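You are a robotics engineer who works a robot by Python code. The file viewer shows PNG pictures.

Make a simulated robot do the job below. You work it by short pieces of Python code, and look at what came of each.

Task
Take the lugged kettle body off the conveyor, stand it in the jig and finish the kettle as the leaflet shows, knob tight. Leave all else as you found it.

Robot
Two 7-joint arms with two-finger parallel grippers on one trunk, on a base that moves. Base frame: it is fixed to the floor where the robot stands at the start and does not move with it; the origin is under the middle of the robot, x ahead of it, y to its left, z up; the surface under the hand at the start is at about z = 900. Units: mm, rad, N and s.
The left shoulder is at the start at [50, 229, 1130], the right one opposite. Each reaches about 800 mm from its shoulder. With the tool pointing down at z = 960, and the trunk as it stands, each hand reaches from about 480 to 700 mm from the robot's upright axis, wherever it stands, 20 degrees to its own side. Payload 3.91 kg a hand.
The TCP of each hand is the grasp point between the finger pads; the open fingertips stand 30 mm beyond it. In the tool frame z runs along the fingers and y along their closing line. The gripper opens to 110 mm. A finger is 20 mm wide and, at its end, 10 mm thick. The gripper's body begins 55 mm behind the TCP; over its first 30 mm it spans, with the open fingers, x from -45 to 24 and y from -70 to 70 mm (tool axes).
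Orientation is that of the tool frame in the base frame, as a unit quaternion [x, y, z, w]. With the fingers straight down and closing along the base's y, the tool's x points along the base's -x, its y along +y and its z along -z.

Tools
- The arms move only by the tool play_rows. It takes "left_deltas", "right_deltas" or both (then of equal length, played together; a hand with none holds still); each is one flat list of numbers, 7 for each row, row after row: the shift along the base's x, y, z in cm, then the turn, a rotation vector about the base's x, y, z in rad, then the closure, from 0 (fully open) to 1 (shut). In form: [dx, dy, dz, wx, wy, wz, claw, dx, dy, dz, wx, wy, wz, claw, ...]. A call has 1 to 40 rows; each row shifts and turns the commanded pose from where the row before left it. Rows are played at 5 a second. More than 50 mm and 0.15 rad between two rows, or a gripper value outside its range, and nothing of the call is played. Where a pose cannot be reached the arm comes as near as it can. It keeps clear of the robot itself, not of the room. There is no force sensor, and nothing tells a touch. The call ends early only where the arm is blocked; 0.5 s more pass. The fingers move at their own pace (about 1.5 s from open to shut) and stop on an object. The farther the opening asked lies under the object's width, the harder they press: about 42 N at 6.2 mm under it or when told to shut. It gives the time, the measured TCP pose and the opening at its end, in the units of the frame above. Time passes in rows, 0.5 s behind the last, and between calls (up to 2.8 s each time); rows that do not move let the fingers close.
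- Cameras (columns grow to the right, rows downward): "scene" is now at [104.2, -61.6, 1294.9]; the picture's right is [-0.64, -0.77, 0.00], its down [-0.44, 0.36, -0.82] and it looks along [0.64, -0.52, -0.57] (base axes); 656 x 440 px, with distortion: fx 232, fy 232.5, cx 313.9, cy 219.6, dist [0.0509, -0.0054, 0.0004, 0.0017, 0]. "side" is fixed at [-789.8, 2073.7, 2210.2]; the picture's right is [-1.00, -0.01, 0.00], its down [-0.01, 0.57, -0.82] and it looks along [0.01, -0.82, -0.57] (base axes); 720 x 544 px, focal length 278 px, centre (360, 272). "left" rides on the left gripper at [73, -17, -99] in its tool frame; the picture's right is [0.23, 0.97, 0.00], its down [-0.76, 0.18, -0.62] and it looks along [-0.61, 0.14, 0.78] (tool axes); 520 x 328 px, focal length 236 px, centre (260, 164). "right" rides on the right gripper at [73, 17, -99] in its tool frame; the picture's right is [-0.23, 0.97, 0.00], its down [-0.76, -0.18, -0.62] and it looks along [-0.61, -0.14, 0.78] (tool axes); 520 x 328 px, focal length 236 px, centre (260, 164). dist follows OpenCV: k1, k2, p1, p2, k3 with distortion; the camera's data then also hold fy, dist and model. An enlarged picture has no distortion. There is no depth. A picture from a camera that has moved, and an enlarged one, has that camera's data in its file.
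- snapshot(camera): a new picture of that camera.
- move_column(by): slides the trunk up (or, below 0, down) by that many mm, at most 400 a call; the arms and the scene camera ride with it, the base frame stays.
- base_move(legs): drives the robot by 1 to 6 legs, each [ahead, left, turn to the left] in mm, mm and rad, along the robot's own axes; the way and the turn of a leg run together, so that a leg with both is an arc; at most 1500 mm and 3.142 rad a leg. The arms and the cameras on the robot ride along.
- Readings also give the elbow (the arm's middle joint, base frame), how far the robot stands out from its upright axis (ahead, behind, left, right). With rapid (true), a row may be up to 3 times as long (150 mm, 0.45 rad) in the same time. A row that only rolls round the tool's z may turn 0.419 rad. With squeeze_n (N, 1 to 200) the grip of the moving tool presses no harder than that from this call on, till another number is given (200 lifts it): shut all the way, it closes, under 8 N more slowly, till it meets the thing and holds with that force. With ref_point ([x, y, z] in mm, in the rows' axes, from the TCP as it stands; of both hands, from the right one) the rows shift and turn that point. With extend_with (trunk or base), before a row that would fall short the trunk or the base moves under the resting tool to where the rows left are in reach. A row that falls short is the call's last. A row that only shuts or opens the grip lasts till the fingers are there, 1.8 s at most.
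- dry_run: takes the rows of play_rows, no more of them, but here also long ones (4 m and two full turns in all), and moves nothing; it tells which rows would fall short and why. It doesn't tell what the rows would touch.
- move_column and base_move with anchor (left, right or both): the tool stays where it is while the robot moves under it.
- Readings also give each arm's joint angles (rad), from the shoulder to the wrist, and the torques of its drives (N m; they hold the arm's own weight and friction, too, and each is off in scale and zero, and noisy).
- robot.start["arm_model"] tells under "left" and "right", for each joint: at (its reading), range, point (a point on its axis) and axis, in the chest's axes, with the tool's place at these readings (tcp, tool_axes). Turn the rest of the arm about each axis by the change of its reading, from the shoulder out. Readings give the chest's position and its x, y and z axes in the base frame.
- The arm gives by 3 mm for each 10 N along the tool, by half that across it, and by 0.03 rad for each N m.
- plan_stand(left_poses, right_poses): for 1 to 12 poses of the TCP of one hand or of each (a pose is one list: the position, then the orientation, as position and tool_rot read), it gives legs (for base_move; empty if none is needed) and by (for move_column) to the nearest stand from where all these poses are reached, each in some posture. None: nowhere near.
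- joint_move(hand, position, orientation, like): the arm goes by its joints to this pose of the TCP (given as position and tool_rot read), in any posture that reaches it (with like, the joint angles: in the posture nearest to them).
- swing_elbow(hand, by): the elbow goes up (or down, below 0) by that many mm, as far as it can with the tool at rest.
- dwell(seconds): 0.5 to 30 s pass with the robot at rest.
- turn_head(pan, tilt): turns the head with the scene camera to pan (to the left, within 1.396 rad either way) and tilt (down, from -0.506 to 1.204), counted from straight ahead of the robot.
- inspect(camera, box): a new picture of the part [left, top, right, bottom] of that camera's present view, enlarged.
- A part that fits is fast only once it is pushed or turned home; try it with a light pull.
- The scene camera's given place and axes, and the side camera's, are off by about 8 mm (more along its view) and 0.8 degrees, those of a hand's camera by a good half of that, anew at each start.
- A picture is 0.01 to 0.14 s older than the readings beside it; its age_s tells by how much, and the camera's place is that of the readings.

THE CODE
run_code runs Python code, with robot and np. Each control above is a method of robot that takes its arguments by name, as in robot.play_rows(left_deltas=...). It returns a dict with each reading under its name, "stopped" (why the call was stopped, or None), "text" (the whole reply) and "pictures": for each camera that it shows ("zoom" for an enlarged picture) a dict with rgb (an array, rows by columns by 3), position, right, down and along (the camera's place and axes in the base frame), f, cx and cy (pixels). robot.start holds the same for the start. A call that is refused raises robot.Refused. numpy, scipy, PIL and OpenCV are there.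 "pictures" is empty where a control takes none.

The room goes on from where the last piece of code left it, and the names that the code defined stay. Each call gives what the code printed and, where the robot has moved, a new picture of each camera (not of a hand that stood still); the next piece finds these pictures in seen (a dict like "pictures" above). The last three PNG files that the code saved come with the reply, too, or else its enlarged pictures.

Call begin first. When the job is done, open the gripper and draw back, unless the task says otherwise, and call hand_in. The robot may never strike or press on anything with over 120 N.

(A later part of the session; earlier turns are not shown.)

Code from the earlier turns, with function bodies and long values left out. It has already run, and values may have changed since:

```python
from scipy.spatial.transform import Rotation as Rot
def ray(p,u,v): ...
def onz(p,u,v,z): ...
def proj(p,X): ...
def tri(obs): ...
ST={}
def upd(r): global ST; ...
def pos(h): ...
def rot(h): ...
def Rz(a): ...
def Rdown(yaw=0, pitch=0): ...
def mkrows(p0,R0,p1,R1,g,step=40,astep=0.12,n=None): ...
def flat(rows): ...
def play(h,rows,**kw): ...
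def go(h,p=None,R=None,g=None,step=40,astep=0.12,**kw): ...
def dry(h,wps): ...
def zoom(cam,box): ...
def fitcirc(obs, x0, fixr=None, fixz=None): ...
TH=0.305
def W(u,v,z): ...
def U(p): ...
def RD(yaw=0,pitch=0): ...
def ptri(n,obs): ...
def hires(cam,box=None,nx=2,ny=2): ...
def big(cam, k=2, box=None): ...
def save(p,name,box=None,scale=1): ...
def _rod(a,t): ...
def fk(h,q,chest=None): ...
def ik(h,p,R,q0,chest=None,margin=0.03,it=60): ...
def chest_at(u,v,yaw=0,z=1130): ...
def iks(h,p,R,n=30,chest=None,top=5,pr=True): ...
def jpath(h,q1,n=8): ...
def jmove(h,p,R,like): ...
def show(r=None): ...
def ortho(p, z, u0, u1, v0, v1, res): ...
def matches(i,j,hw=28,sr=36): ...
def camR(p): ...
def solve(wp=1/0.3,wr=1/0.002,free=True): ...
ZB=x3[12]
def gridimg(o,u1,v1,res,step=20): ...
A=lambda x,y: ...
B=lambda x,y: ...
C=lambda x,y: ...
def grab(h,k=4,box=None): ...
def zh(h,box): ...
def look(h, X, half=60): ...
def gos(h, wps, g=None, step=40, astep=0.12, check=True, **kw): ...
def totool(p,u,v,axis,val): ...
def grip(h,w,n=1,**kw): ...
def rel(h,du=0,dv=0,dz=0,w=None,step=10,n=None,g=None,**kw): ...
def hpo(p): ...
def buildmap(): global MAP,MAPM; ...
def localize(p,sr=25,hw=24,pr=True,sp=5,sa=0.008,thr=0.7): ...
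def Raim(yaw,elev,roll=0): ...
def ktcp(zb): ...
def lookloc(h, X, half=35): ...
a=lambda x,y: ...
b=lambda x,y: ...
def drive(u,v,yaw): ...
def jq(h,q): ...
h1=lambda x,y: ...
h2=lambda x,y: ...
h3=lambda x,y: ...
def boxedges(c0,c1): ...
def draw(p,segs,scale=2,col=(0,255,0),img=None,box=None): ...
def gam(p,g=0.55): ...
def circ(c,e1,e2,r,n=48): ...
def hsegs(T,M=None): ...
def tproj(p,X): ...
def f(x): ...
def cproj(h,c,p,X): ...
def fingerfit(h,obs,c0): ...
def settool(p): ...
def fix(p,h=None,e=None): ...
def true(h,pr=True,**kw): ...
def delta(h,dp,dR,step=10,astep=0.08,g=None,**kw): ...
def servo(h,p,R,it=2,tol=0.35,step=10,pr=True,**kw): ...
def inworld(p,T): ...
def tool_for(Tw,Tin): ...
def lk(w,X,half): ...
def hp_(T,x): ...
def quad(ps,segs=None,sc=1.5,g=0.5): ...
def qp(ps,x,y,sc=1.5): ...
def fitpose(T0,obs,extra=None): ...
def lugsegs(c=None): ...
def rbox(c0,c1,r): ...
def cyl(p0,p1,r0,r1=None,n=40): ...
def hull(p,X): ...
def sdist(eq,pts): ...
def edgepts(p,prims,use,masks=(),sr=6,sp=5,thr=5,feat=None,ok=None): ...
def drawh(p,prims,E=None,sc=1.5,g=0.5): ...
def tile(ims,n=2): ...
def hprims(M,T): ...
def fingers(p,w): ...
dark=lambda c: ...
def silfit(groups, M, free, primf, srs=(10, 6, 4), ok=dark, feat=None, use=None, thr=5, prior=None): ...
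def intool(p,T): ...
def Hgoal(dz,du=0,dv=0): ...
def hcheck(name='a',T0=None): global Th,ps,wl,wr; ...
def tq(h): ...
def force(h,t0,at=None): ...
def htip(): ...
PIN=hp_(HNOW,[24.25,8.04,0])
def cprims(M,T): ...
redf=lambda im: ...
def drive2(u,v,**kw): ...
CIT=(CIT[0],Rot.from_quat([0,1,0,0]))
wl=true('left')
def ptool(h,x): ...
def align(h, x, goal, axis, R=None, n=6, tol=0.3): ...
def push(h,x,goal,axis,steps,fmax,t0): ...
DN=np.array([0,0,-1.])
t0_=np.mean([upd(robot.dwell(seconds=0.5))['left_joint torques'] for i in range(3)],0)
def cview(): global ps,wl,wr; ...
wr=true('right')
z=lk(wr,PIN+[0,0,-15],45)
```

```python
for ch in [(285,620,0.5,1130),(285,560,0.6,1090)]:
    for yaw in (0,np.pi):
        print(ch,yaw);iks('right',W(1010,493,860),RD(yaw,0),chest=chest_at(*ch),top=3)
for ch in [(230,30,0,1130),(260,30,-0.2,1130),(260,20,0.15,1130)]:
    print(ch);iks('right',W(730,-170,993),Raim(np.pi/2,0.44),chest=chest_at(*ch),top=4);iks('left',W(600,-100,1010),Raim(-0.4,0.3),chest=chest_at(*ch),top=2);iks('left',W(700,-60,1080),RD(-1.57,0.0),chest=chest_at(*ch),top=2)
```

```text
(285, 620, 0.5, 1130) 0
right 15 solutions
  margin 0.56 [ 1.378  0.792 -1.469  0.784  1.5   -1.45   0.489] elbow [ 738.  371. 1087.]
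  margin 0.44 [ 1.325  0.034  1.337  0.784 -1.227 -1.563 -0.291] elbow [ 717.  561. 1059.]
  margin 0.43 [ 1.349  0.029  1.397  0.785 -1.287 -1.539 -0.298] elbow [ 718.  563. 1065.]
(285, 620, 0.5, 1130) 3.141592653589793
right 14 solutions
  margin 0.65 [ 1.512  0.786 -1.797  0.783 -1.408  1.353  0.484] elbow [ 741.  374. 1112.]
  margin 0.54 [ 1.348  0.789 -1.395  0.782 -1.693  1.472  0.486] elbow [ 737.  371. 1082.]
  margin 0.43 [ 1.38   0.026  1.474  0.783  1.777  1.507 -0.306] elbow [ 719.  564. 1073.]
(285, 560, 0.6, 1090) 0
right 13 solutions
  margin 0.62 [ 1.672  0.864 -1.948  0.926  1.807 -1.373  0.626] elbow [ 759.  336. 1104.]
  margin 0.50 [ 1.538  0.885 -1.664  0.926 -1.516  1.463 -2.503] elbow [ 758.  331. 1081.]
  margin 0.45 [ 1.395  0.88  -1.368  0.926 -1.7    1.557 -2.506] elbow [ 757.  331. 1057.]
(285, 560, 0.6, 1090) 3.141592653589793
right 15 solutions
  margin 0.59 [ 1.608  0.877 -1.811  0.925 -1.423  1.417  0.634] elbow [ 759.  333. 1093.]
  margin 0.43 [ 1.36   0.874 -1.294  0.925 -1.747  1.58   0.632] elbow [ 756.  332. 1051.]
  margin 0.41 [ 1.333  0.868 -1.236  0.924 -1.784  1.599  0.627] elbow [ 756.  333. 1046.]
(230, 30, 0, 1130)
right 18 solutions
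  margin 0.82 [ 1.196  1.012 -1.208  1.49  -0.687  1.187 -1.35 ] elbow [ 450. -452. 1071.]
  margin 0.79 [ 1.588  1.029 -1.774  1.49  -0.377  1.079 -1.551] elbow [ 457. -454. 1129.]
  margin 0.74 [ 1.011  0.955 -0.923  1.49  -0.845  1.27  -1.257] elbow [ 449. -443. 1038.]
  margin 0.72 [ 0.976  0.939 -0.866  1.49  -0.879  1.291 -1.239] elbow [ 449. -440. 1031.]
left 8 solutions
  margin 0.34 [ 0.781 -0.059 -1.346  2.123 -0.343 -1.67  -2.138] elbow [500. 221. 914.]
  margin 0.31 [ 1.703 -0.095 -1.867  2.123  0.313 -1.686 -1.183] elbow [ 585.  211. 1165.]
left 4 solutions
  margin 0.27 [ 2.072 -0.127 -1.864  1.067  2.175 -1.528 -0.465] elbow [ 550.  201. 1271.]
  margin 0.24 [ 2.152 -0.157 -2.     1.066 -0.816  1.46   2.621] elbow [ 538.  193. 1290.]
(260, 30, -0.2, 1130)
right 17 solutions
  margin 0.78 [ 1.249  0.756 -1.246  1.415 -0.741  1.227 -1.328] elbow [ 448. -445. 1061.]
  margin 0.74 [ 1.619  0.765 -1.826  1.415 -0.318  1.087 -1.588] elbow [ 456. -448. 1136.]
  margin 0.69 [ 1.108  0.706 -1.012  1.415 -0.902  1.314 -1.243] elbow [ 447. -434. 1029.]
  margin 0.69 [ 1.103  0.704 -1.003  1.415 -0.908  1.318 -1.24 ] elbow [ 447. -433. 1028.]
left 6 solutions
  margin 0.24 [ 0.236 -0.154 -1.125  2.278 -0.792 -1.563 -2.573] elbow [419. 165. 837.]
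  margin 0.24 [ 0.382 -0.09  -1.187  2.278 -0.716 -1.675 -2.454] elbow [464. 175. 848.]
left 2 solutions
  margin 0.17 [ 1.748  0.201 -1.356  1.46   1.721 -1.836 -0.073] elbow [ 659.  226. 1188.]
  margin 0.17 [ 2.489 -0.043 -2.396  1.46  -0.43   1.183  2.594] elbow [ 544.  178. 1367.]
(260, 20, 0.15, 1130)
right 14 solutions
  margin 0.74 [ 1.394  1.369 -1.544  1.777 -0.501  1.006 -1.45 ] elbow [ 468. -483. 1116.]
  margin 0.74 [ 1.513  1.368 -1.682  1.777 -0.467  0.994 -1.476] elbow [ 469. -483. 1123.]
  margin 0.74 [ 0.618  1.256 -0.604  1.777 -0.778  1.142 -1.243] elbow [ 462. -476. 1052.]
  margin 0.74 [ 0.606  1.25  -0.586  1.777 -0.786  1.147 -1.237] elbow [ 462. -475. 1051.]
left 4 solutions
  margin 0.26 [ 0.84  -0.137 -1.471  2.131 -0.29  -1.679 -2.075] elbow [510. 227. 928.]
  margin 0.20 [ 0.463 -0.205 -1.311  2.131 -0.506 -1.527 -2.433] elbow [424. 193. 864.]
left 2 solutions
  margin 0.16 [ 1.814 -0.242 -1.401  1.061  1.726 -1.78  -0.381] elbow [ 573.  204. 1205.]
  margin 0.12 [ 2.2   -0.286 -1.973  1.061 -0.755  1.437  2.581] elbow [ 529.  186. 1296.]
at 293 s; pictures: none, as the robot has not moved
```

```python
def RB(a,l,z):
    b=ST['robot x, y, heading'];return np.array([b[0],b[1],0])+Rz(b[2]).apply([a,l,z])
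def hd(): return ST['robot x, y, heading'][2]-TH
gos('left',[(W(735,150,1090),RD(np.pi/2,0)),(RB(440,330,1090),RD(hd()+2.0,0))],g=0,step=35)
gos('right',[(W(570,60,1080),Raim(0.0,0.3))],step=30);show()
pt=RB(450,-280,1090);Rt=RD(hd()-1.3,0)
q,ok=ik('right',pt,Rt,[2.1,0.9,-1.9,1.6,-1.2,1.6,-1.2]);print(q,ok);jpath('right',q)
```

```text
t 296.5 stopped None base room [193.063 288.227] -0.51 chest z 1132.5
left [ 740.3  363.1 1090. ] w 109.9 x [-0.074 -0.997 -0.001] z [-0.006  0.001 -1.   ] 
    q [2.126, 1.079, -1.819, 1.721, -1.276, 1.777, -0.494] tq [11.23, -3.76, 6.26, 0.5, 0.1, -0.02, 0.04] elb [ 603.  623. 1214.]
right [ 568.1   60.4 1079.4] w 109.8 x [ 0.294 -0.002  0.956] z [ 0.956 -0.002 -0.294] 
    q [1.403, 0.648, -1.395, 2.391, 0.323, -1.281, -1.824] tq [9.45, -0.57, 6.0, -0.07, -0.91, 0.16, 0.04] elb [ 267. -213. 1092.]
[ 2.176  0.935 -1.906  1.722 -1.202  1.679 -1.098] True
  tcp [ 569.   60. 1080.] z [ 0.96 -0.   -0.29] elbow [ 265. -212. 1093.] wrist [ 387.   60. 1136.]
  tcp [ 595.   79. 1134.] z [ 0.98  0.2  -0.05] elbow [ 258. -218. 1117.] wrist [ 409.   41. 1143.]
  tcp [ 599.  100. 1170.] z [0.9  0.44 0.09] elbow [ 248. -222. 1140.] wrist [ 429.   18. 1153.]
  tcp [ 588.  115. 1179.] z [0.76 0.65 0.07] elbow [ 236. -226. 1161.] wrist [ 445.   -9. 1166.]
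  tcp [ 572.  110. 1161.] z [ 0.61  0.78 -0.12] elbow [ 223. -228. 1181.] wrist [ 457.  -39. 1183.]
  tcp [ 555.   76. 1126.] z [ 0.48  0.77 -0.41] elbow [ 208. -229. 1199.] wrist [ 464.  -71. 1204.]
  tcp [ 534.    9. 1093.] z [ 0.37  0.6  -0.71] elbow [ 191. -229. 1215.] wrist [ 465. -105. 1227.]
  tcp [ 501.  -81. 1077.] z [ 0.22  0.31 -0.92] elbow [ 174. -228. 1229.] wrist [ 460. -140. 1253.]
  tcp [ 449. -176. 1090.] z [ 0.  0. -1.] elbow [ 155. -226. 1240.] wrist [ 449. -176. 1280.]
at 296 s; pictures: scene, right, left, side
```

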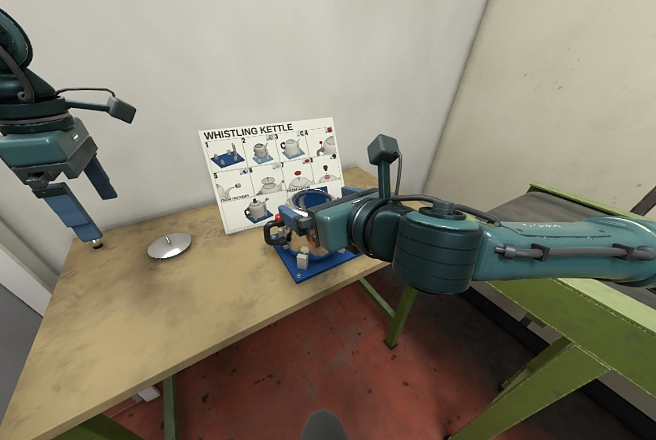

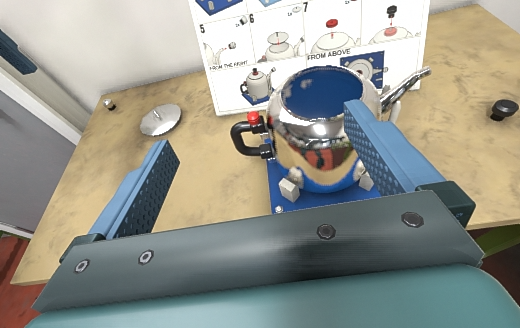

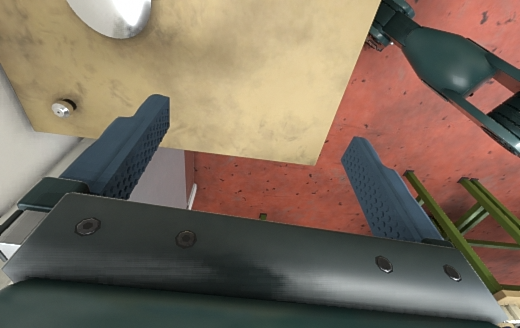

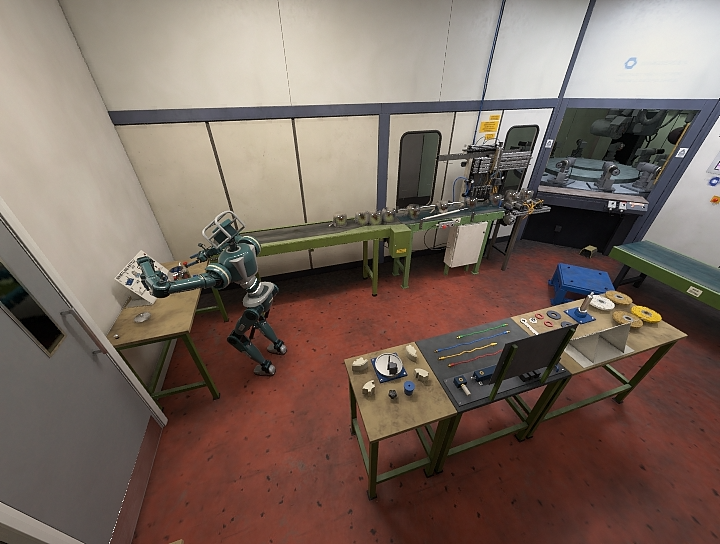

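```python
jmove('right',pt,Rt,q)
upd(robot.base_move(legs=[[0,0,1.06]]));drive2(278,590);show()
upd(robot.turn_head(pan=-0.6,tilt=0.6))
gos('right',[(W(900,520,1030),RD(-0.6,0.0)),(W(975,505,960),RD(-0.5,0.0))],step=30);upd(robot.dwell(seconds=0.6));show()
WH1=lookloc('right',W(1012,493,835),30);save(WH1,'a',scale=2)
```

```text
t 306.4 stopped None base room [282.302 592.995] 0.532 chest z 1131.2
left [ 488.1 1099.9 1089.7] w 109.9 x [ 0.826 -0.563 -0.002] z [-0.003 -0.001 -1.   ] 
    q [2.135, 1.077, -1.833, 1.721, -1.272, 1.772, -0.496] tq [11.24, -3.9, 6.35, 0.53, 0.06, -0.06, 0.09] elb [ 196. 1112. 1212.]
right [ 809.9  578.9 1090.1] w 109.8 x [-0.723  0.691  0.001] z [-0.003 -0.001 -1.   ] 
    q [2.128, 0.944, -1.841, 1.717, -1.223, 1.71, -1.091] tq [10.46, -3.24, 6.58, -1.62, -0.03, -0.09, 0.01] elb [ 710.  303. 1230.]
t 310.7 stopped None base room [282.452 593.472] 0.532 chest z 1134.1
left [ 487.  1101.3 1090.1] w 109.9 x [ 0.826 -0.563 -0.002] z [-0.003 -0.001 -1.   ] 
    q [2.133, 1.079, -1.833, 1.723, -1.274, 1.768, -0.494] tq [11.23, -4.22, 6.29, 0.29, 0.12, -0.02, 0.04] elb [ 194. 1114. 1218.]
right [975.8 506.3 960.2] w 109.8 x [-0.88   0.475  0.   ] z [ 0.  0. -1.] 
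    q [1.791, 0.894, -1.913, 1.094, -1.368, 1.485, -1.943] tq [13.14, -1.64, 5.97, -1.19, 0.0, -0.02, 0.02] elb [ 736.  325. 1171.]
loc n 138 shift [ 0.   -1.94  0.5 ] rot mrad [-2.5 -2.8  0.3] res 0.069
at 311 s; pictures: scene, right, left, side, a.png
```

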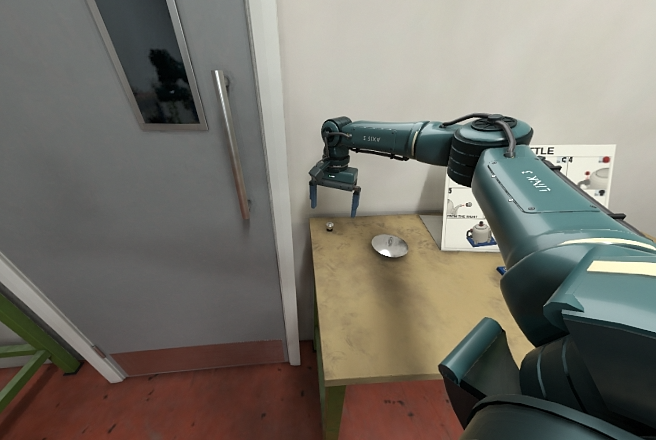

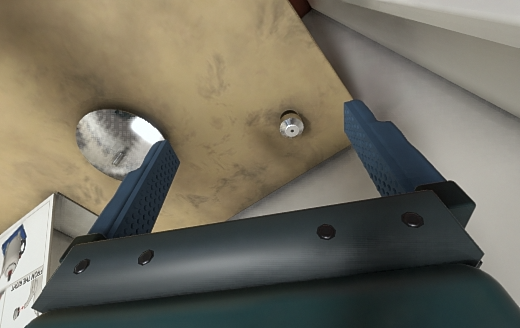

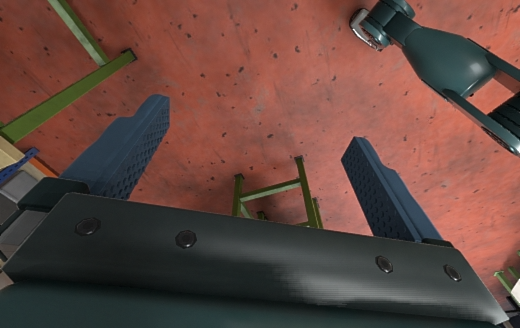

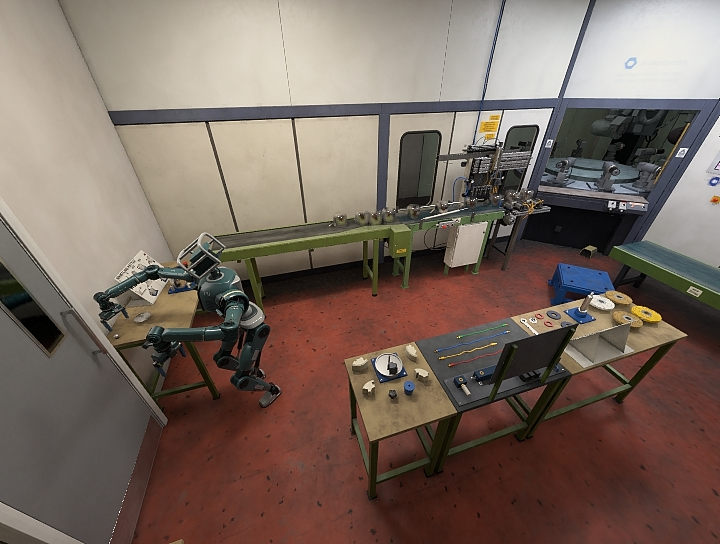

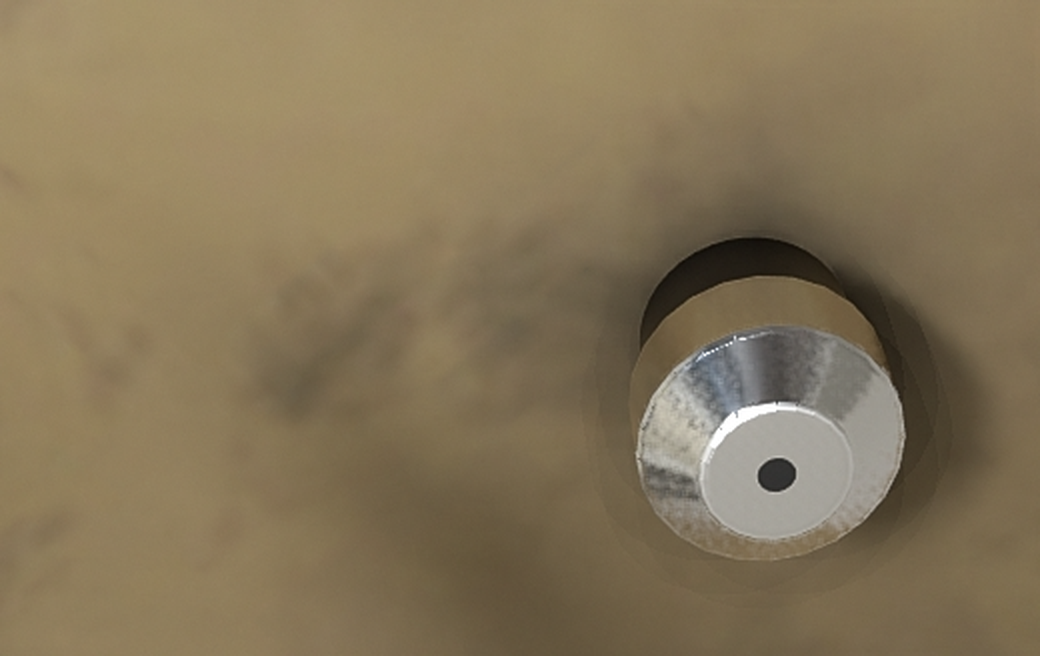

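```python
gos('right',[(W(1000,530,915),RD(-1.3,0.0))],g=0.45,step=20);upd(robot.dwell(seconds=0.6));show()
X=onz(WH1,776.5/2,474.5/2,850);print(U(X))
WH2=lookloc('right',X-[0,0,12],25);save(WH2,'a',scale=2)
```

```text
t 313.0 stopped None base room [282.452 593.472] 0.532 chest z 1134.1
left [ 487.  1101.3 1090.1] w 109.9 x [ 0.826 -0.563 -0.002] z [-0.003 -0.001 -1.   ] 
    q [2.133, 1.079, -1.833, 1.723, -1.274, 1.768, -0.494] tq [10.97, -3.82, 6.49, 0.44, 0.12, -0.05, 0.07] elb [ 194. 1114. 1218.]
right [999.4 529.7 916.1] w 60.3 x [-0.265  0.964  0.003] z [ 0.     0.003 -1.   ] 
    q [1.667, 0.752, -1.913, 0.869, -1.333, 1.405, -1.218] tq [14.34, -0.5, 5.05, -1.39, 0.0, -0.02, -0.02] elb [ 745.  373. 1151.]
[1032.397  502.73   850.   ]
loc n 175 shift [-0.91 -1.62  0.19] rot mrad [-2.6  1.  -0.7] res 0.094
at 313 s; pictures: scene, right, side, a.png
```

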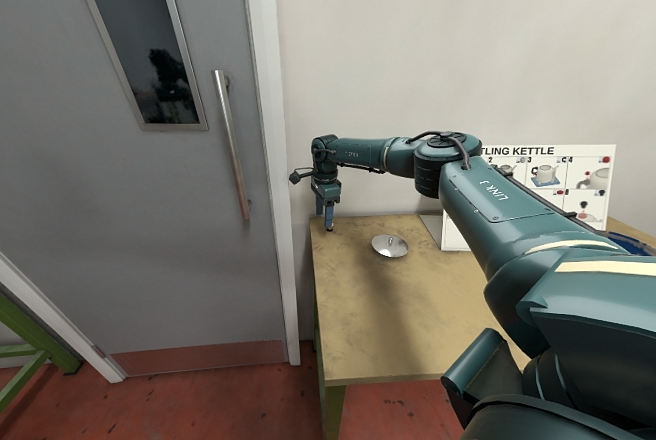

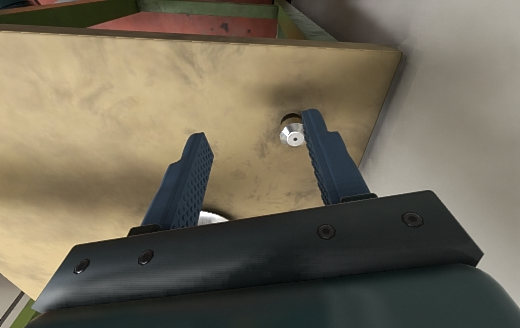

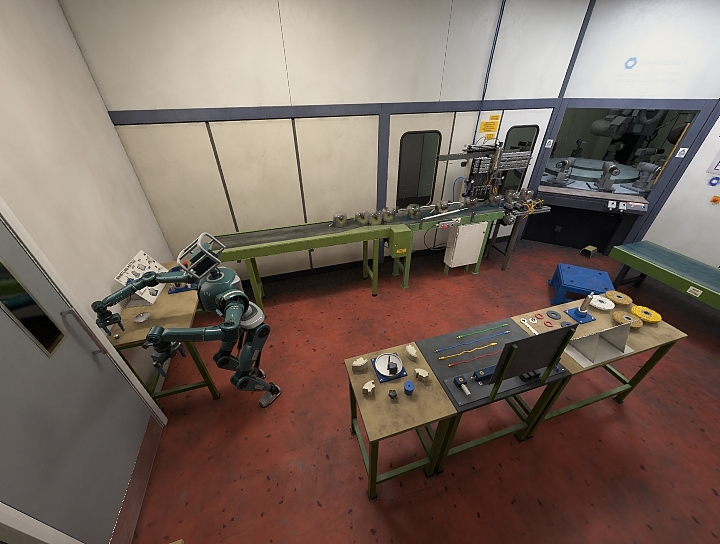

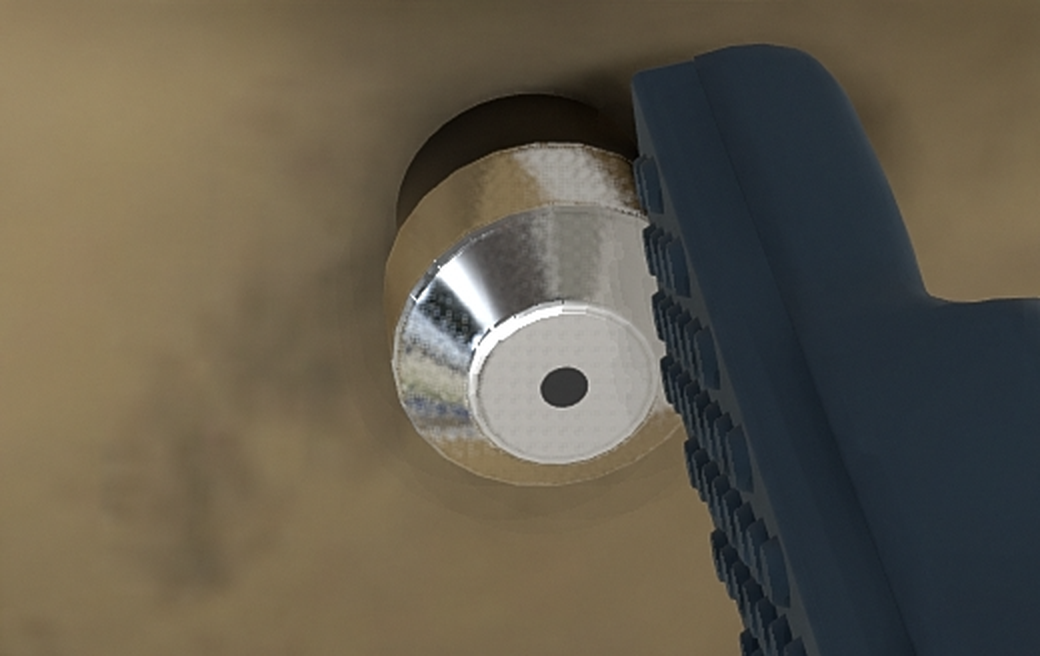

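```python
WT=ptri('hole',[(WH1,776.5/2,474.5/2),(WH2,564/2,387/2)])
hv=lambda L:[(x/2,y/2) for x,y in L]
def cf(n,obs,z,r,c=None,**kw):
    c=WT if c is None else c
    x,e=fitcirc([(p,hv(L)) for p,L in obs],[c[0],c[1],z,r],**kw);print(n,U(x[:3]),round(x[3],2),np.abs(e).max());return x
cf('head top edge',[(WH1,[(775,326),(638,460),(904,432),(765,559),(680,367),(860,347)]),(WH2,[(560,205),(394,360),(540,485),(440,262),(430,450)])],844,13)
cf('head bottom edge',[(WH1,[(775,276),(700,296),(850,300),(640,360)]),(WH2,[(545,142),(460,168),(620,153),(398,232)])],832,13)
cf('sleeve bottom',[(WH1,[(755,237),(690,257),(810,253),(650,302)]),(WH2,[(535,94),(450,120),(590,105),(405,175)])],820,11)
w=true('right');
for uv in [(400*2,54*2),(370*2,135*2)]: print('bench back edge',U(onz(w,*uv,ZB)))
```

```text
hole room [1032.984  502.483  848.736] [0.1, 0.1]
head top edge [1032.945  502.609  843.868] 12.31 0.3
head bottom edge [1033.048  502.831  834.356] 12.49 0.2
sleeve bottom [1033.014  502.663  821.644] 10.42 0.2
loc n 176 shift [-0.91 -1.61  0.21] rot mrad [-2.7  0.9 -0.8] res 0.097
bench back edge [1109.255  565.05   820.346]
bench back edge [1109.887  492.532  820.346]
at 313 s; pictures: 1117_zoom.png, 1118_zoom.png, 1119_zoom.png
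```

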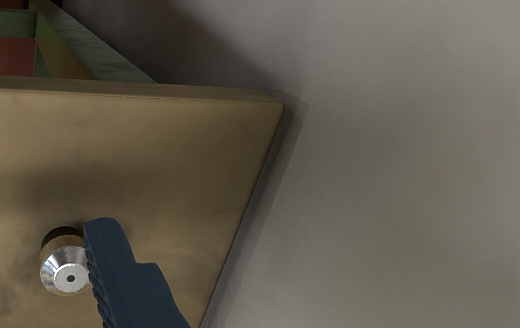

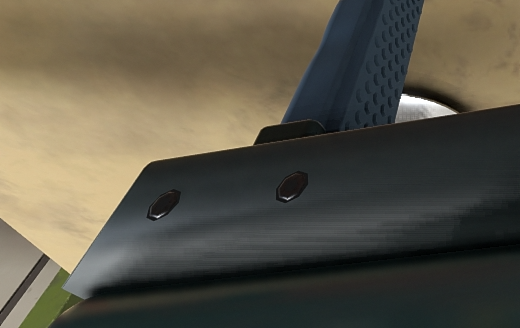

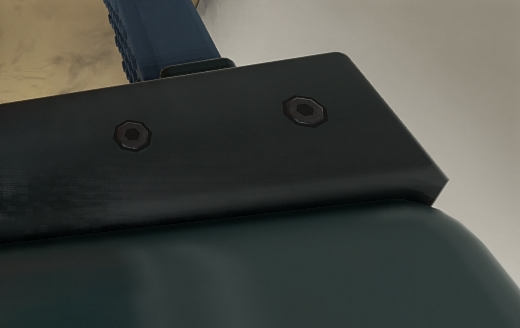

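```python
WB=W(1033.0,502.6,ZB);Rg=RD(0,0);pg=WB+[0,0,40]
gos('right',[(W(990,505,915),Rg),(pg+[0,0,35],Rg)],g=1-40/110,step=12);upd(robot.dwell(seconds=0.5));show()
w=servo('right',pg+[0,0,30],Rg,it=1,step=5)
save(look('scene',pg+[0,0,130],200),'a');save(look('side',pg+[0,0,130],260),'b')
```

```text
t 317.0 stopped None base room [282.452 593.472] 0.532 chest z 1132.0
left [ 487.  1101.3 1090.1] w 109.9 x [ 0.826 -0.563 -0.002] z [-0.003 -0.001 -1.   ] 
    q [2.131, 1.079, -1.829, 1.721, -1.274, 1.772, -0.494] tq [10.93, -3.77, 6.34, 0.31, 0.14, -0.04, 0.08] elb [ 192. 1112. 1215.]
right [1032.8  502.7  893.6] w 40.5 x [-1.     0.004 -0.002] z [ 0.002 -0.    -1.   ] 
    q [1.567, 0.644, -1.881, 0.525, -1.3, 1.412, -2.744] tq [15.07, 0.32, 3.39, -1.48, -0.03, -0.03, 0.03] elb [ 750.  407. 1124.]
 err [ 0.28  2.31 -2.44] mrad [5.8 4.5 2.3] loc
 err [-0.14  0.11  0.7 ] mrad [8.4 3.4 3. ] loc
at 318 s; pictures: scene, right, side, a.png, b.png
```

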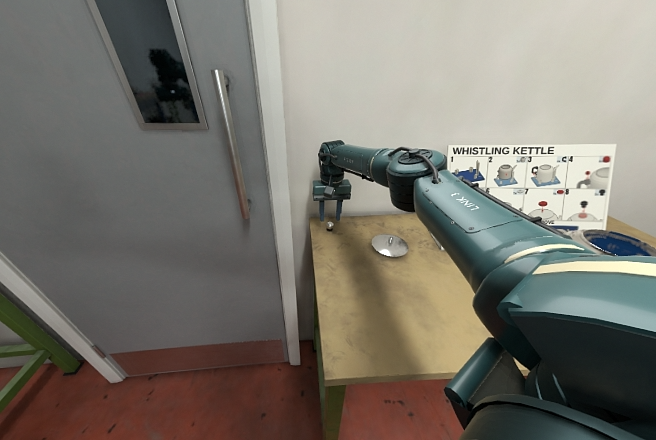

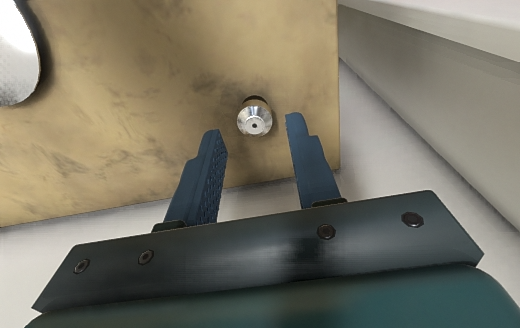

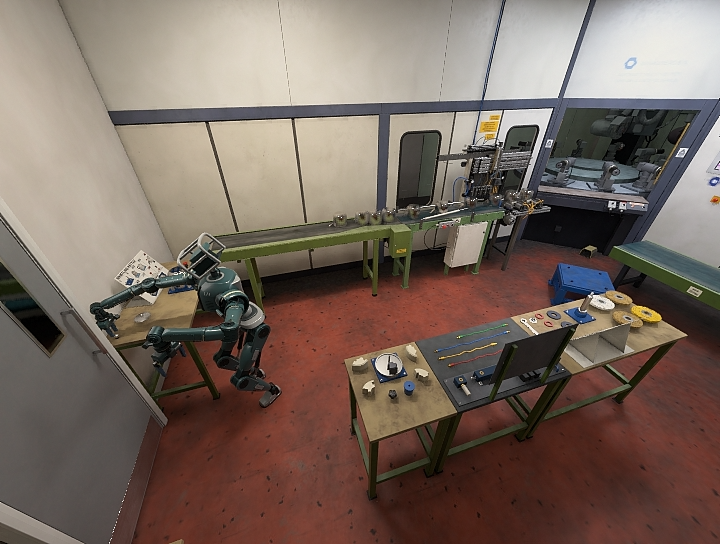

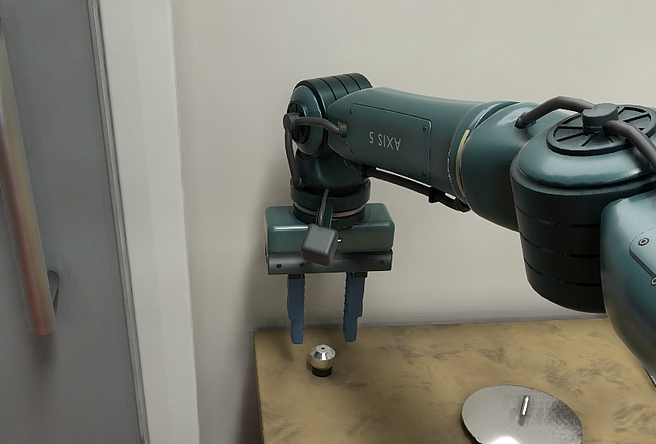

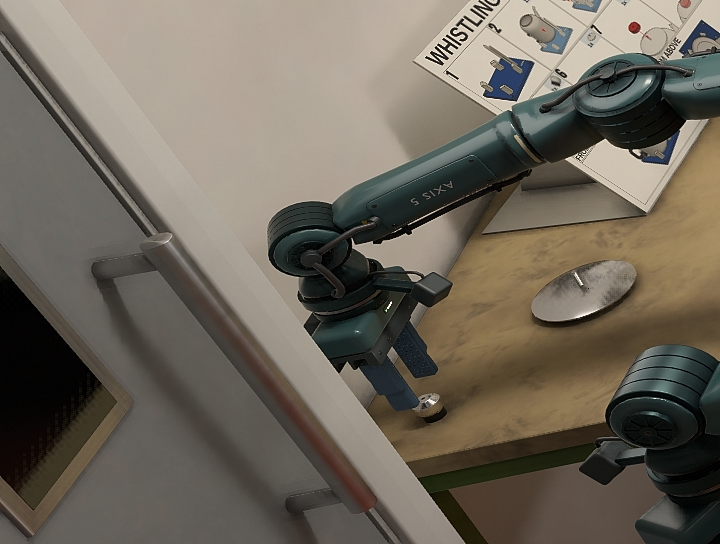

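```python
w=servo('right',pg,Rg,it=2,step=5,tol=0.5)
grip('right',0,squeeze_n=10);print(ST['right_width'])
grip('right',0,squeeze_n=200);print(ST['right_width'])
wg=true('right');WIT=intool(wg,(WB,Rot.identity()));print(WIT[0],WIT[1].apply([0,0,1]))
rel('right',dz=30,step=8);rel('right',-90,-10,90,step=20);upd(robot.dwell(seconds=0.5))
def wsegs(T):
    return [T[1].apply(circ([0,0,h],[1,0,0],[0,1,0],r))+T[0] for h,r in((0,10.1),(14,12.5),(23.5,12.4),(28.4,1.7),(28.4,7))]
z=look('right',pos('right')+[0,0,-24],22);save(draw(gam(z,0.7),wsegs(inworld(z,WIT)),2),'a');show()
```

```text
err [ -0.07   0.   -29.61] mrad [7.3 3.6 3. ] loc
 err [ 0.08 -0.35 -0.57] mrad [-5.  -4.5  1.6] loc
 err [-0.35  1.18 -0.4 ] mrad [-7.5 -7.  -3.4] loc
24.2
23.4
loc n 9 shift [ 0.78 -1.73 -1.3 ] rot mrad [-1.6  1.3 -1.5] res 0.123
[ 0.733  0.511 39.927] [ 0.003  0.006 -1.   ]
t 326.8 stopped None base room [282.452 593.472] 0.532 chest z 1132.0
left [ 487.  1101.3 1090.1] w 109.9 x [ 0.826 -0.563 -0.002] z [-0.003 -0.001 -1.   ] 
    q [2.131, 1.079, -1.829, 1.721, -1.274, 1.772, -0.494] tq [10.95, -3.74, 6.37, 0.34, 0.14, -0.03, 0.06] elb [ 192. 1112. 1215.]
right [944.1 494.5 980.9] w 23.4 x [-1.    -0.004 -0.002] z [ 0.001  0.01  -1.   ] 
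    q [1.847, 1.014, -1.876, 1.302, -1.407, 1.536, -2.347] tq [11.22, -3.38, 6.61, -1.15, -0.01, -0.02, 0.0] elb [ 721.  290. 1174.]
at 327 s; pictures: scene, right, side, a.png
```

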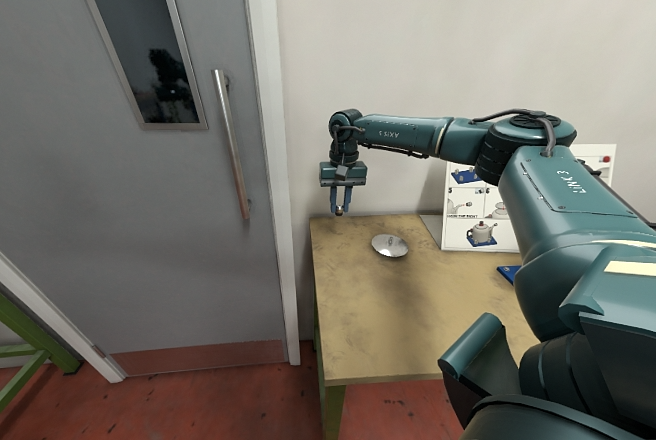

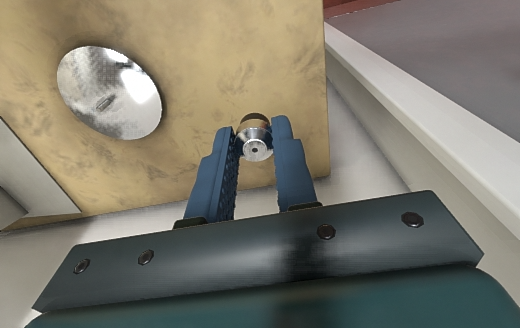

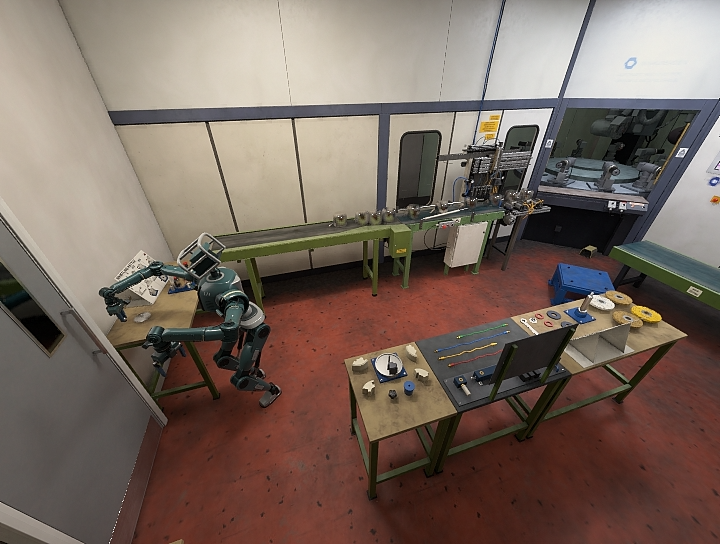

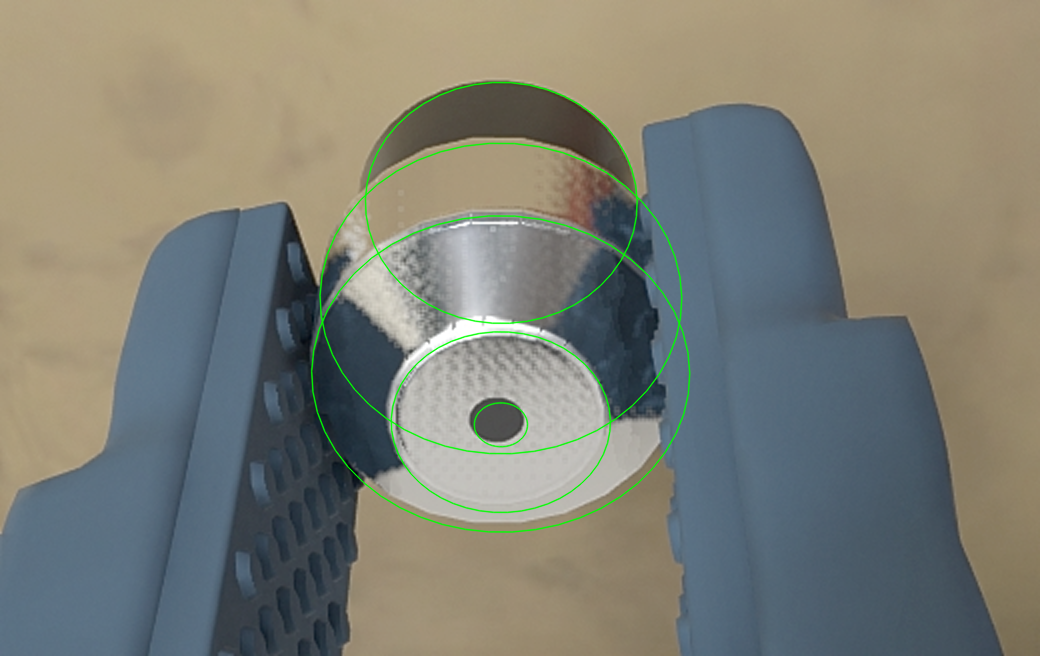

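```python
gos('right',[(RB(450,-280,1090),RD(hd()-1.5,0))],step=30)
drive2(240,40);upd(robot.base_move(legs=[[0,0,-hd()-0.1]]));show()
upd(robot.turn_head(pan=-0.15,tilt=0.6))
SPT=W(730,-134,977)
gos('right',[(W(740,-150,1080),RD(-np.pi/2,0))],step=30);upd(robot.dwell(seconds=0.6))
SP1=lookloc('right',SPT+W(0,6,-3),22);save(SP1,'a',scale=2)
gos('right',[(W(735,-230,1060),Raim(np.pi/2,0.9)),(W(730,-215,1010),Raim(np.pi/2,0.44))],step=25);upd(robot.dwell(seconds=0.6));show()
SP2=lookloc('right',SPT+W(0,6,-3),22);save(SP2,'b',scale=2)
```

```text
t 335.7 stopped None base room [241.99   39.034] -0.106 chest z 1131.2
left [ 710.8  326.3 1090.7] w 109.9 x [ 0.326 -0.945  0.   ] z [-0.004 -0.001 -1.   ] 
    q [2.135, 1.077, -1.827, 1.719, -1.272, 1.775, -0.496] tq [11.02, -3.4, 6.37, 0.68, 0.14, -0.12, 0.06] elb [ 485.  508. 1215.]
right [ 659.8 -286.8 1090.3] w 23.4 x [ 0.037  0.999 -0.003] z [-0.    -0.003 -1.   ] 
    q [2.14, 0.941, -1.857, 1.707, -1.222, 1.709, -0.895] tq [10.55, -4.17, 6.45, -2.2, -0.03, 0.04, 0.04] elb [ 410. -447. 1233.]
loc n 225 shift [ 1.08 -0.2   0.51] rot mrad [ 0.1  1.  -0.4] res 0.036
t 342.9 stopped None base room [241.99   39.034] -0.106 chest z 1128.0
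left [ 711.   325.8 1090.9] w 109.9 x [ 0.326 -0.945  0.   ] z [-0.004 -0.001 -1.   ] 
    q [2.136, 1.075, -1.826, 1.716, -1.269, 1.778, -0.496] tq [11.1, -3.85, 6.33, 0.24, 0.12, -0.03, 0.07] elb [ 485.  512. 1211.]
right [ 731.  -213.  1009.9] w 23.4 x [0.002 0.427 0.904] z [ 0.003  0.904 -0.427] 
    q [1.452, 0.944, -1.508, 1.34, -0.508, 1.286, -1.487] tq [12.14, 0.53, 7.24, -0.06, 0.78, -0.1, 0.01] elb [ 440. -451. 1105.]
loc n 20 shift [-0.17  1.6  -1.79] rot mrad [-3.2 -1.1 -1.4] res 0.116
at 343 s; pictures: scene, right, left, side, a.png, b.png
```

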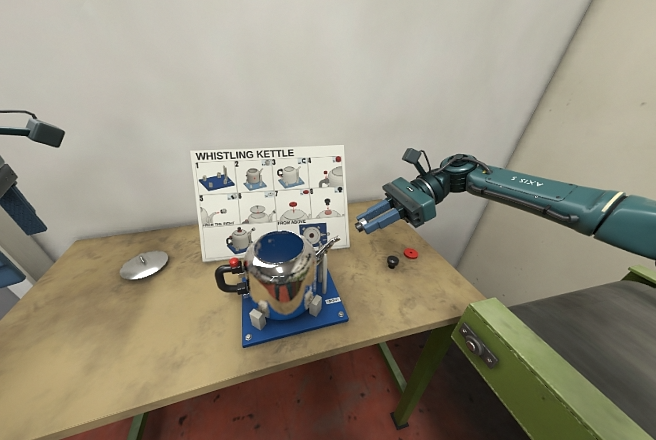

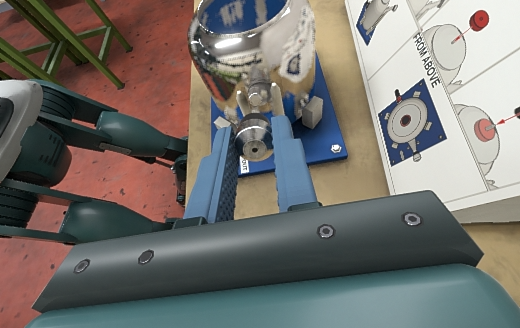

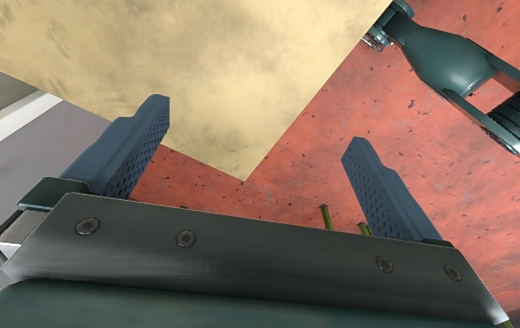

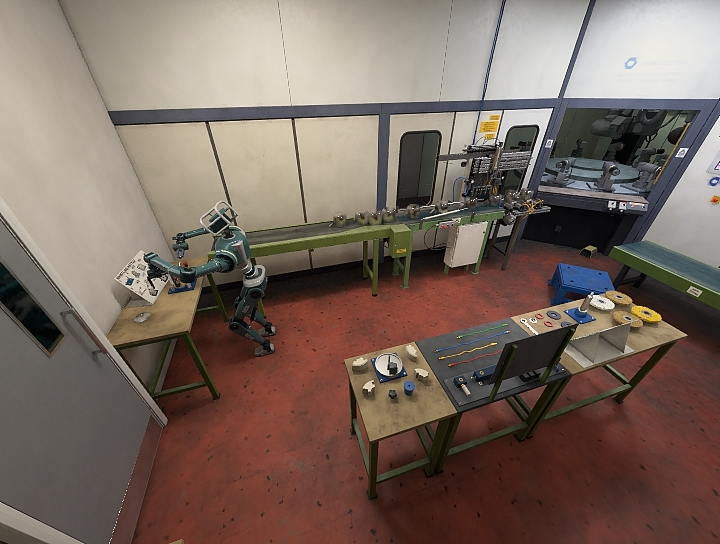

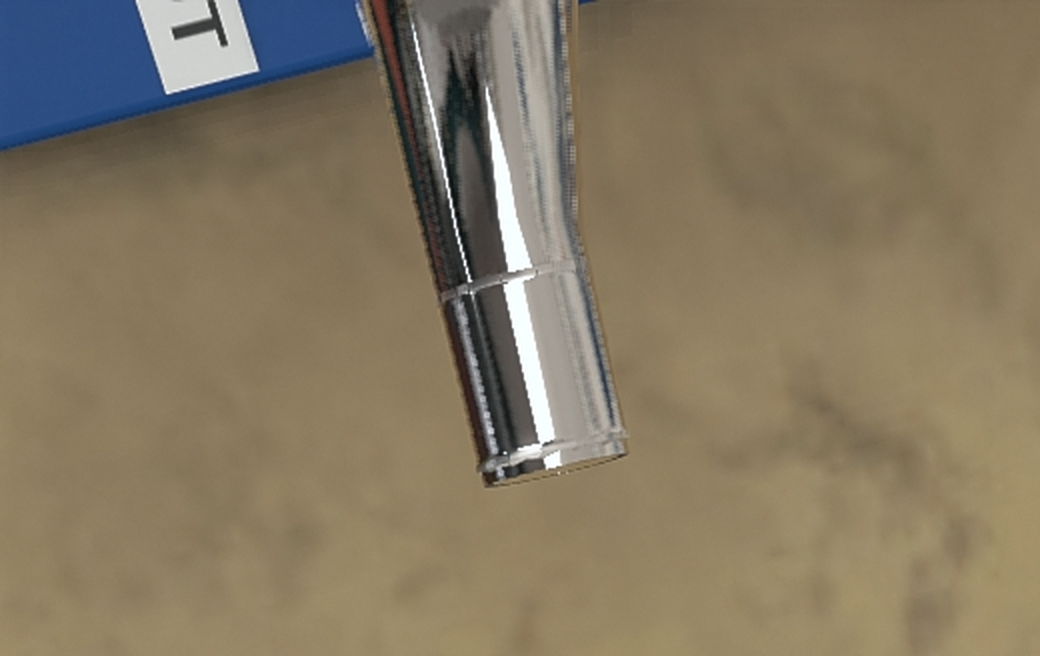

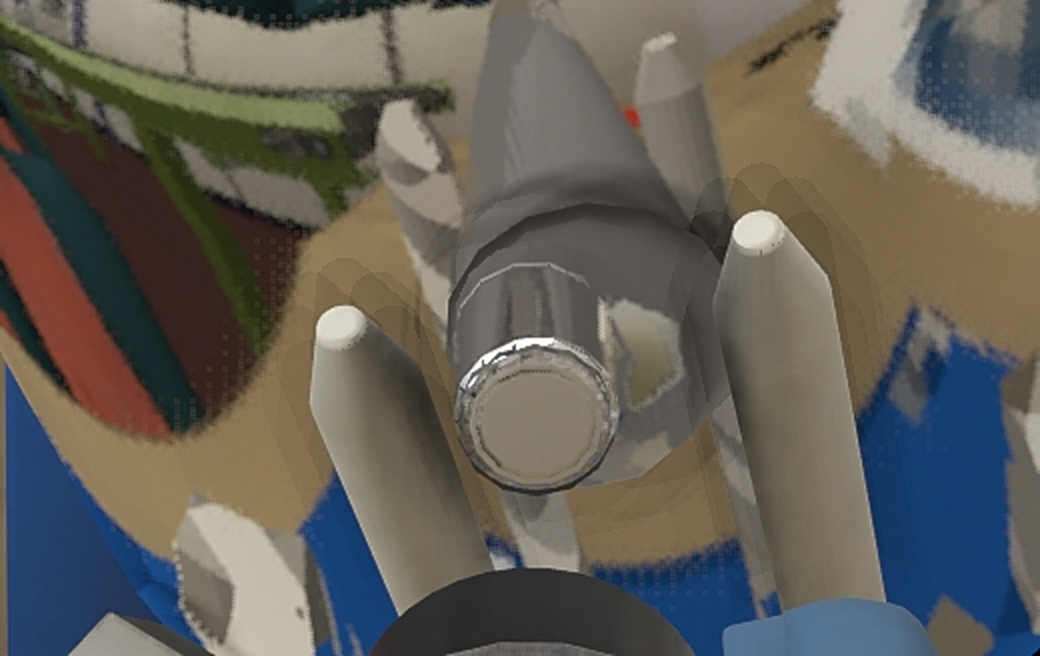

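```python
for roll in (np.pi/2,0): iks('left',W(615,-105,985),Raim(-0.7,0.1,roll),top=4)
```

```text
left 5 solutions
  margin 0.27 [ 0.007 -0.131 -0.866  2.183 -0.384 -0.835  1.782] elbow [324. 207. 823.]
  margin 0.10 [-0.179 -0.302 -0.766  2.183 -0.268 -0.752  1.44 ] elbow [266. 163. 838.]
  margin 0.08 [-0.195 -0.318 -0.759  2.183 -0.255 -0.746  1.407] elbow [262. 159. 841.]
  margin 0.07 [-0.206 -0.329 -0.754  2.183 -0.246 -0.742  1.386] elbow [259. 156. 842.]
left 7 solutions
  margin 0.33 [ 0.699  0.227 -1.359  2.183 -0.459 -1.187 -2.066] elbow [520. 293. 896.]
  margin 0.33 [ 0.498  0.168 -1.204  2.183 -0.474 -1.092 -2.274] elbow [471. 281. 860.]
  margin 0.33 [ 0.495  0.167 -1.202  2.183 -0.475 -1.09  -2.278] elbow [471. 281. 860.]
  margin 0.33 [ 0.993  0.255 -1.59   2.183 -0.404 -1.312 -1.783] elbow [575. 295. 961.]
at 343 s; pictures: none, as the robot has not moved
```

```python
pt=W(610,-60,1080);Rt=Raim(-0.55,0.1)
q,ok=ik('left',pt,Rt,[1.4,0.25,-1.7,2.1,-0.1,-1.4,-1.5]);print(q,ok);jpath('left',q)
iks('left',W(615,-130,970),Raim(-0.55,0.0),top=3);
```

```text
[ 1.472  0.233 -1.626  2.382 -0.024 -1.707 -1.573] True
  tcp [ 711.  327. 1089.] z [-0. -0. -1.] elbow [ 483.  511. 1212.] wrist [ 712.  327. 1279.]
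  tcp [ 722.  197. 1073.] z [ 0.08 -0.35 -0.93] elbow [ 511.  489. 1213.] wrist [ 707.  264. 1250.]
  tcp [ 702.   77. 1081.] z [ 0.05 -0.68 -0.73] elbow [ 538.  465. 1208.] wrist [ 691.  206. 1219.]
  tcp [ 669.  -16. 1106.] z [ 0.02 -0.9  -0.43] elbow [ 562.  438. 1199.] wrist [ 665.  156. 1188.]
  tcp [ 644.  -75. 1136.] z [ 0.07 -0.99 -0.12] elbow [ 584.  409. 1185.] wrist [ 631.  113. 1159.]
  tcp [ 632. -103. 1155.] z [ 0.23 -0.97  0.11] elbow [ 601.  379. 1167.] wrist [ 589.   80. 1135.]
  tcp [ 631. -108. 1150.] z [ 0.46 -0.87  0.18] elbow [ 613.  348. 1145.] wrist [ 543.   57. 1116.]
  tcp [ 627.  -93. 1121.] z [ 0.69 -0.72  0.09] elbow [ 621.  316. 1122.] wrist [ 496.   43. 1104.]
  tcp [ 610.  -60. 1080.] z [ 0.85 -0.52 -0.1 ] elbow [ 623.  284. 1097.] wrist [ 449.   39. 1099.]
left 9 solutions
  margin 0.48 [ 0.58   0.08  -1.389  2.007 -0.778 -1.216 -1.991] elbow [488. 251. 870.]
  margin 0.41 [ 0.334  0.011 -1.206  2.007 -0.85  -1.024 -2.191] elbow [421. 237. 837.]
  margin 0.39 [ 1.233  0.034 -1.887  2.007 -0.442 -1.613 -1.434] elbow [ 603.  225. 1019.]
at 343 s; pictures: none, as the robot has not moved
```

```python
jmove('left',pt,Rt,q)
gos('left',[(W(612,-135,985),Raim(-0.55,0.0))],step=20);upd(robot.dwell(seconds=0.6));show()
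wl=true('left');wr=true('right')
SP3=lk(wl,SPT+W(0,6,-3),25);save(SP3,'a',scale=2)
Tw=inworld(wr,WIT);WH3=lk(wl,Tw[0],25);save(draw(gam(WH3,0.7),wsegs(Tw),2),'b')
```

```text
t 350.3 stopped None base room [241.99   39.034] -0.106 chest z 1128.1
left [ 613.  -135.3  985. ] w 109.9 x [ 0.003 -0.001  1.   ] z [ 0.853 -0.522 -0.003] 
    q [1.311, 0.002, -1.89, 2.026, -0.363, -1.649, -1.408] tq [11.58, -0.64, 6.27, 3.71, -0.79, -0.19, 0.06] elb [ 609.  212. 1039.]
right [ 730.9 -213.  1009.5] w 23.4 x [0.002 0.427 0.904] z [ 0.003  0.904 -0.427] 
    q [1.478, 0.946, -1.541, 1.34, -0.487, 1.281, -1.496] tq [12.2, 0.48, 7.27, 0.02, 0.79, -0.09, -0.01] elb [ 435. -453. 1110.]
loc n 265 shift [ 0.54  1.03 -0.1 ] rot mrad [ 0.5  0.9 -3. ] res 0.047
loc n 21 shift [ 0.29  1.43 -1.98] rot mrad [-2.   1.2 -1.6] res 0.088
at 350 s; pictures: scene, left, side, a.png, b.png
```

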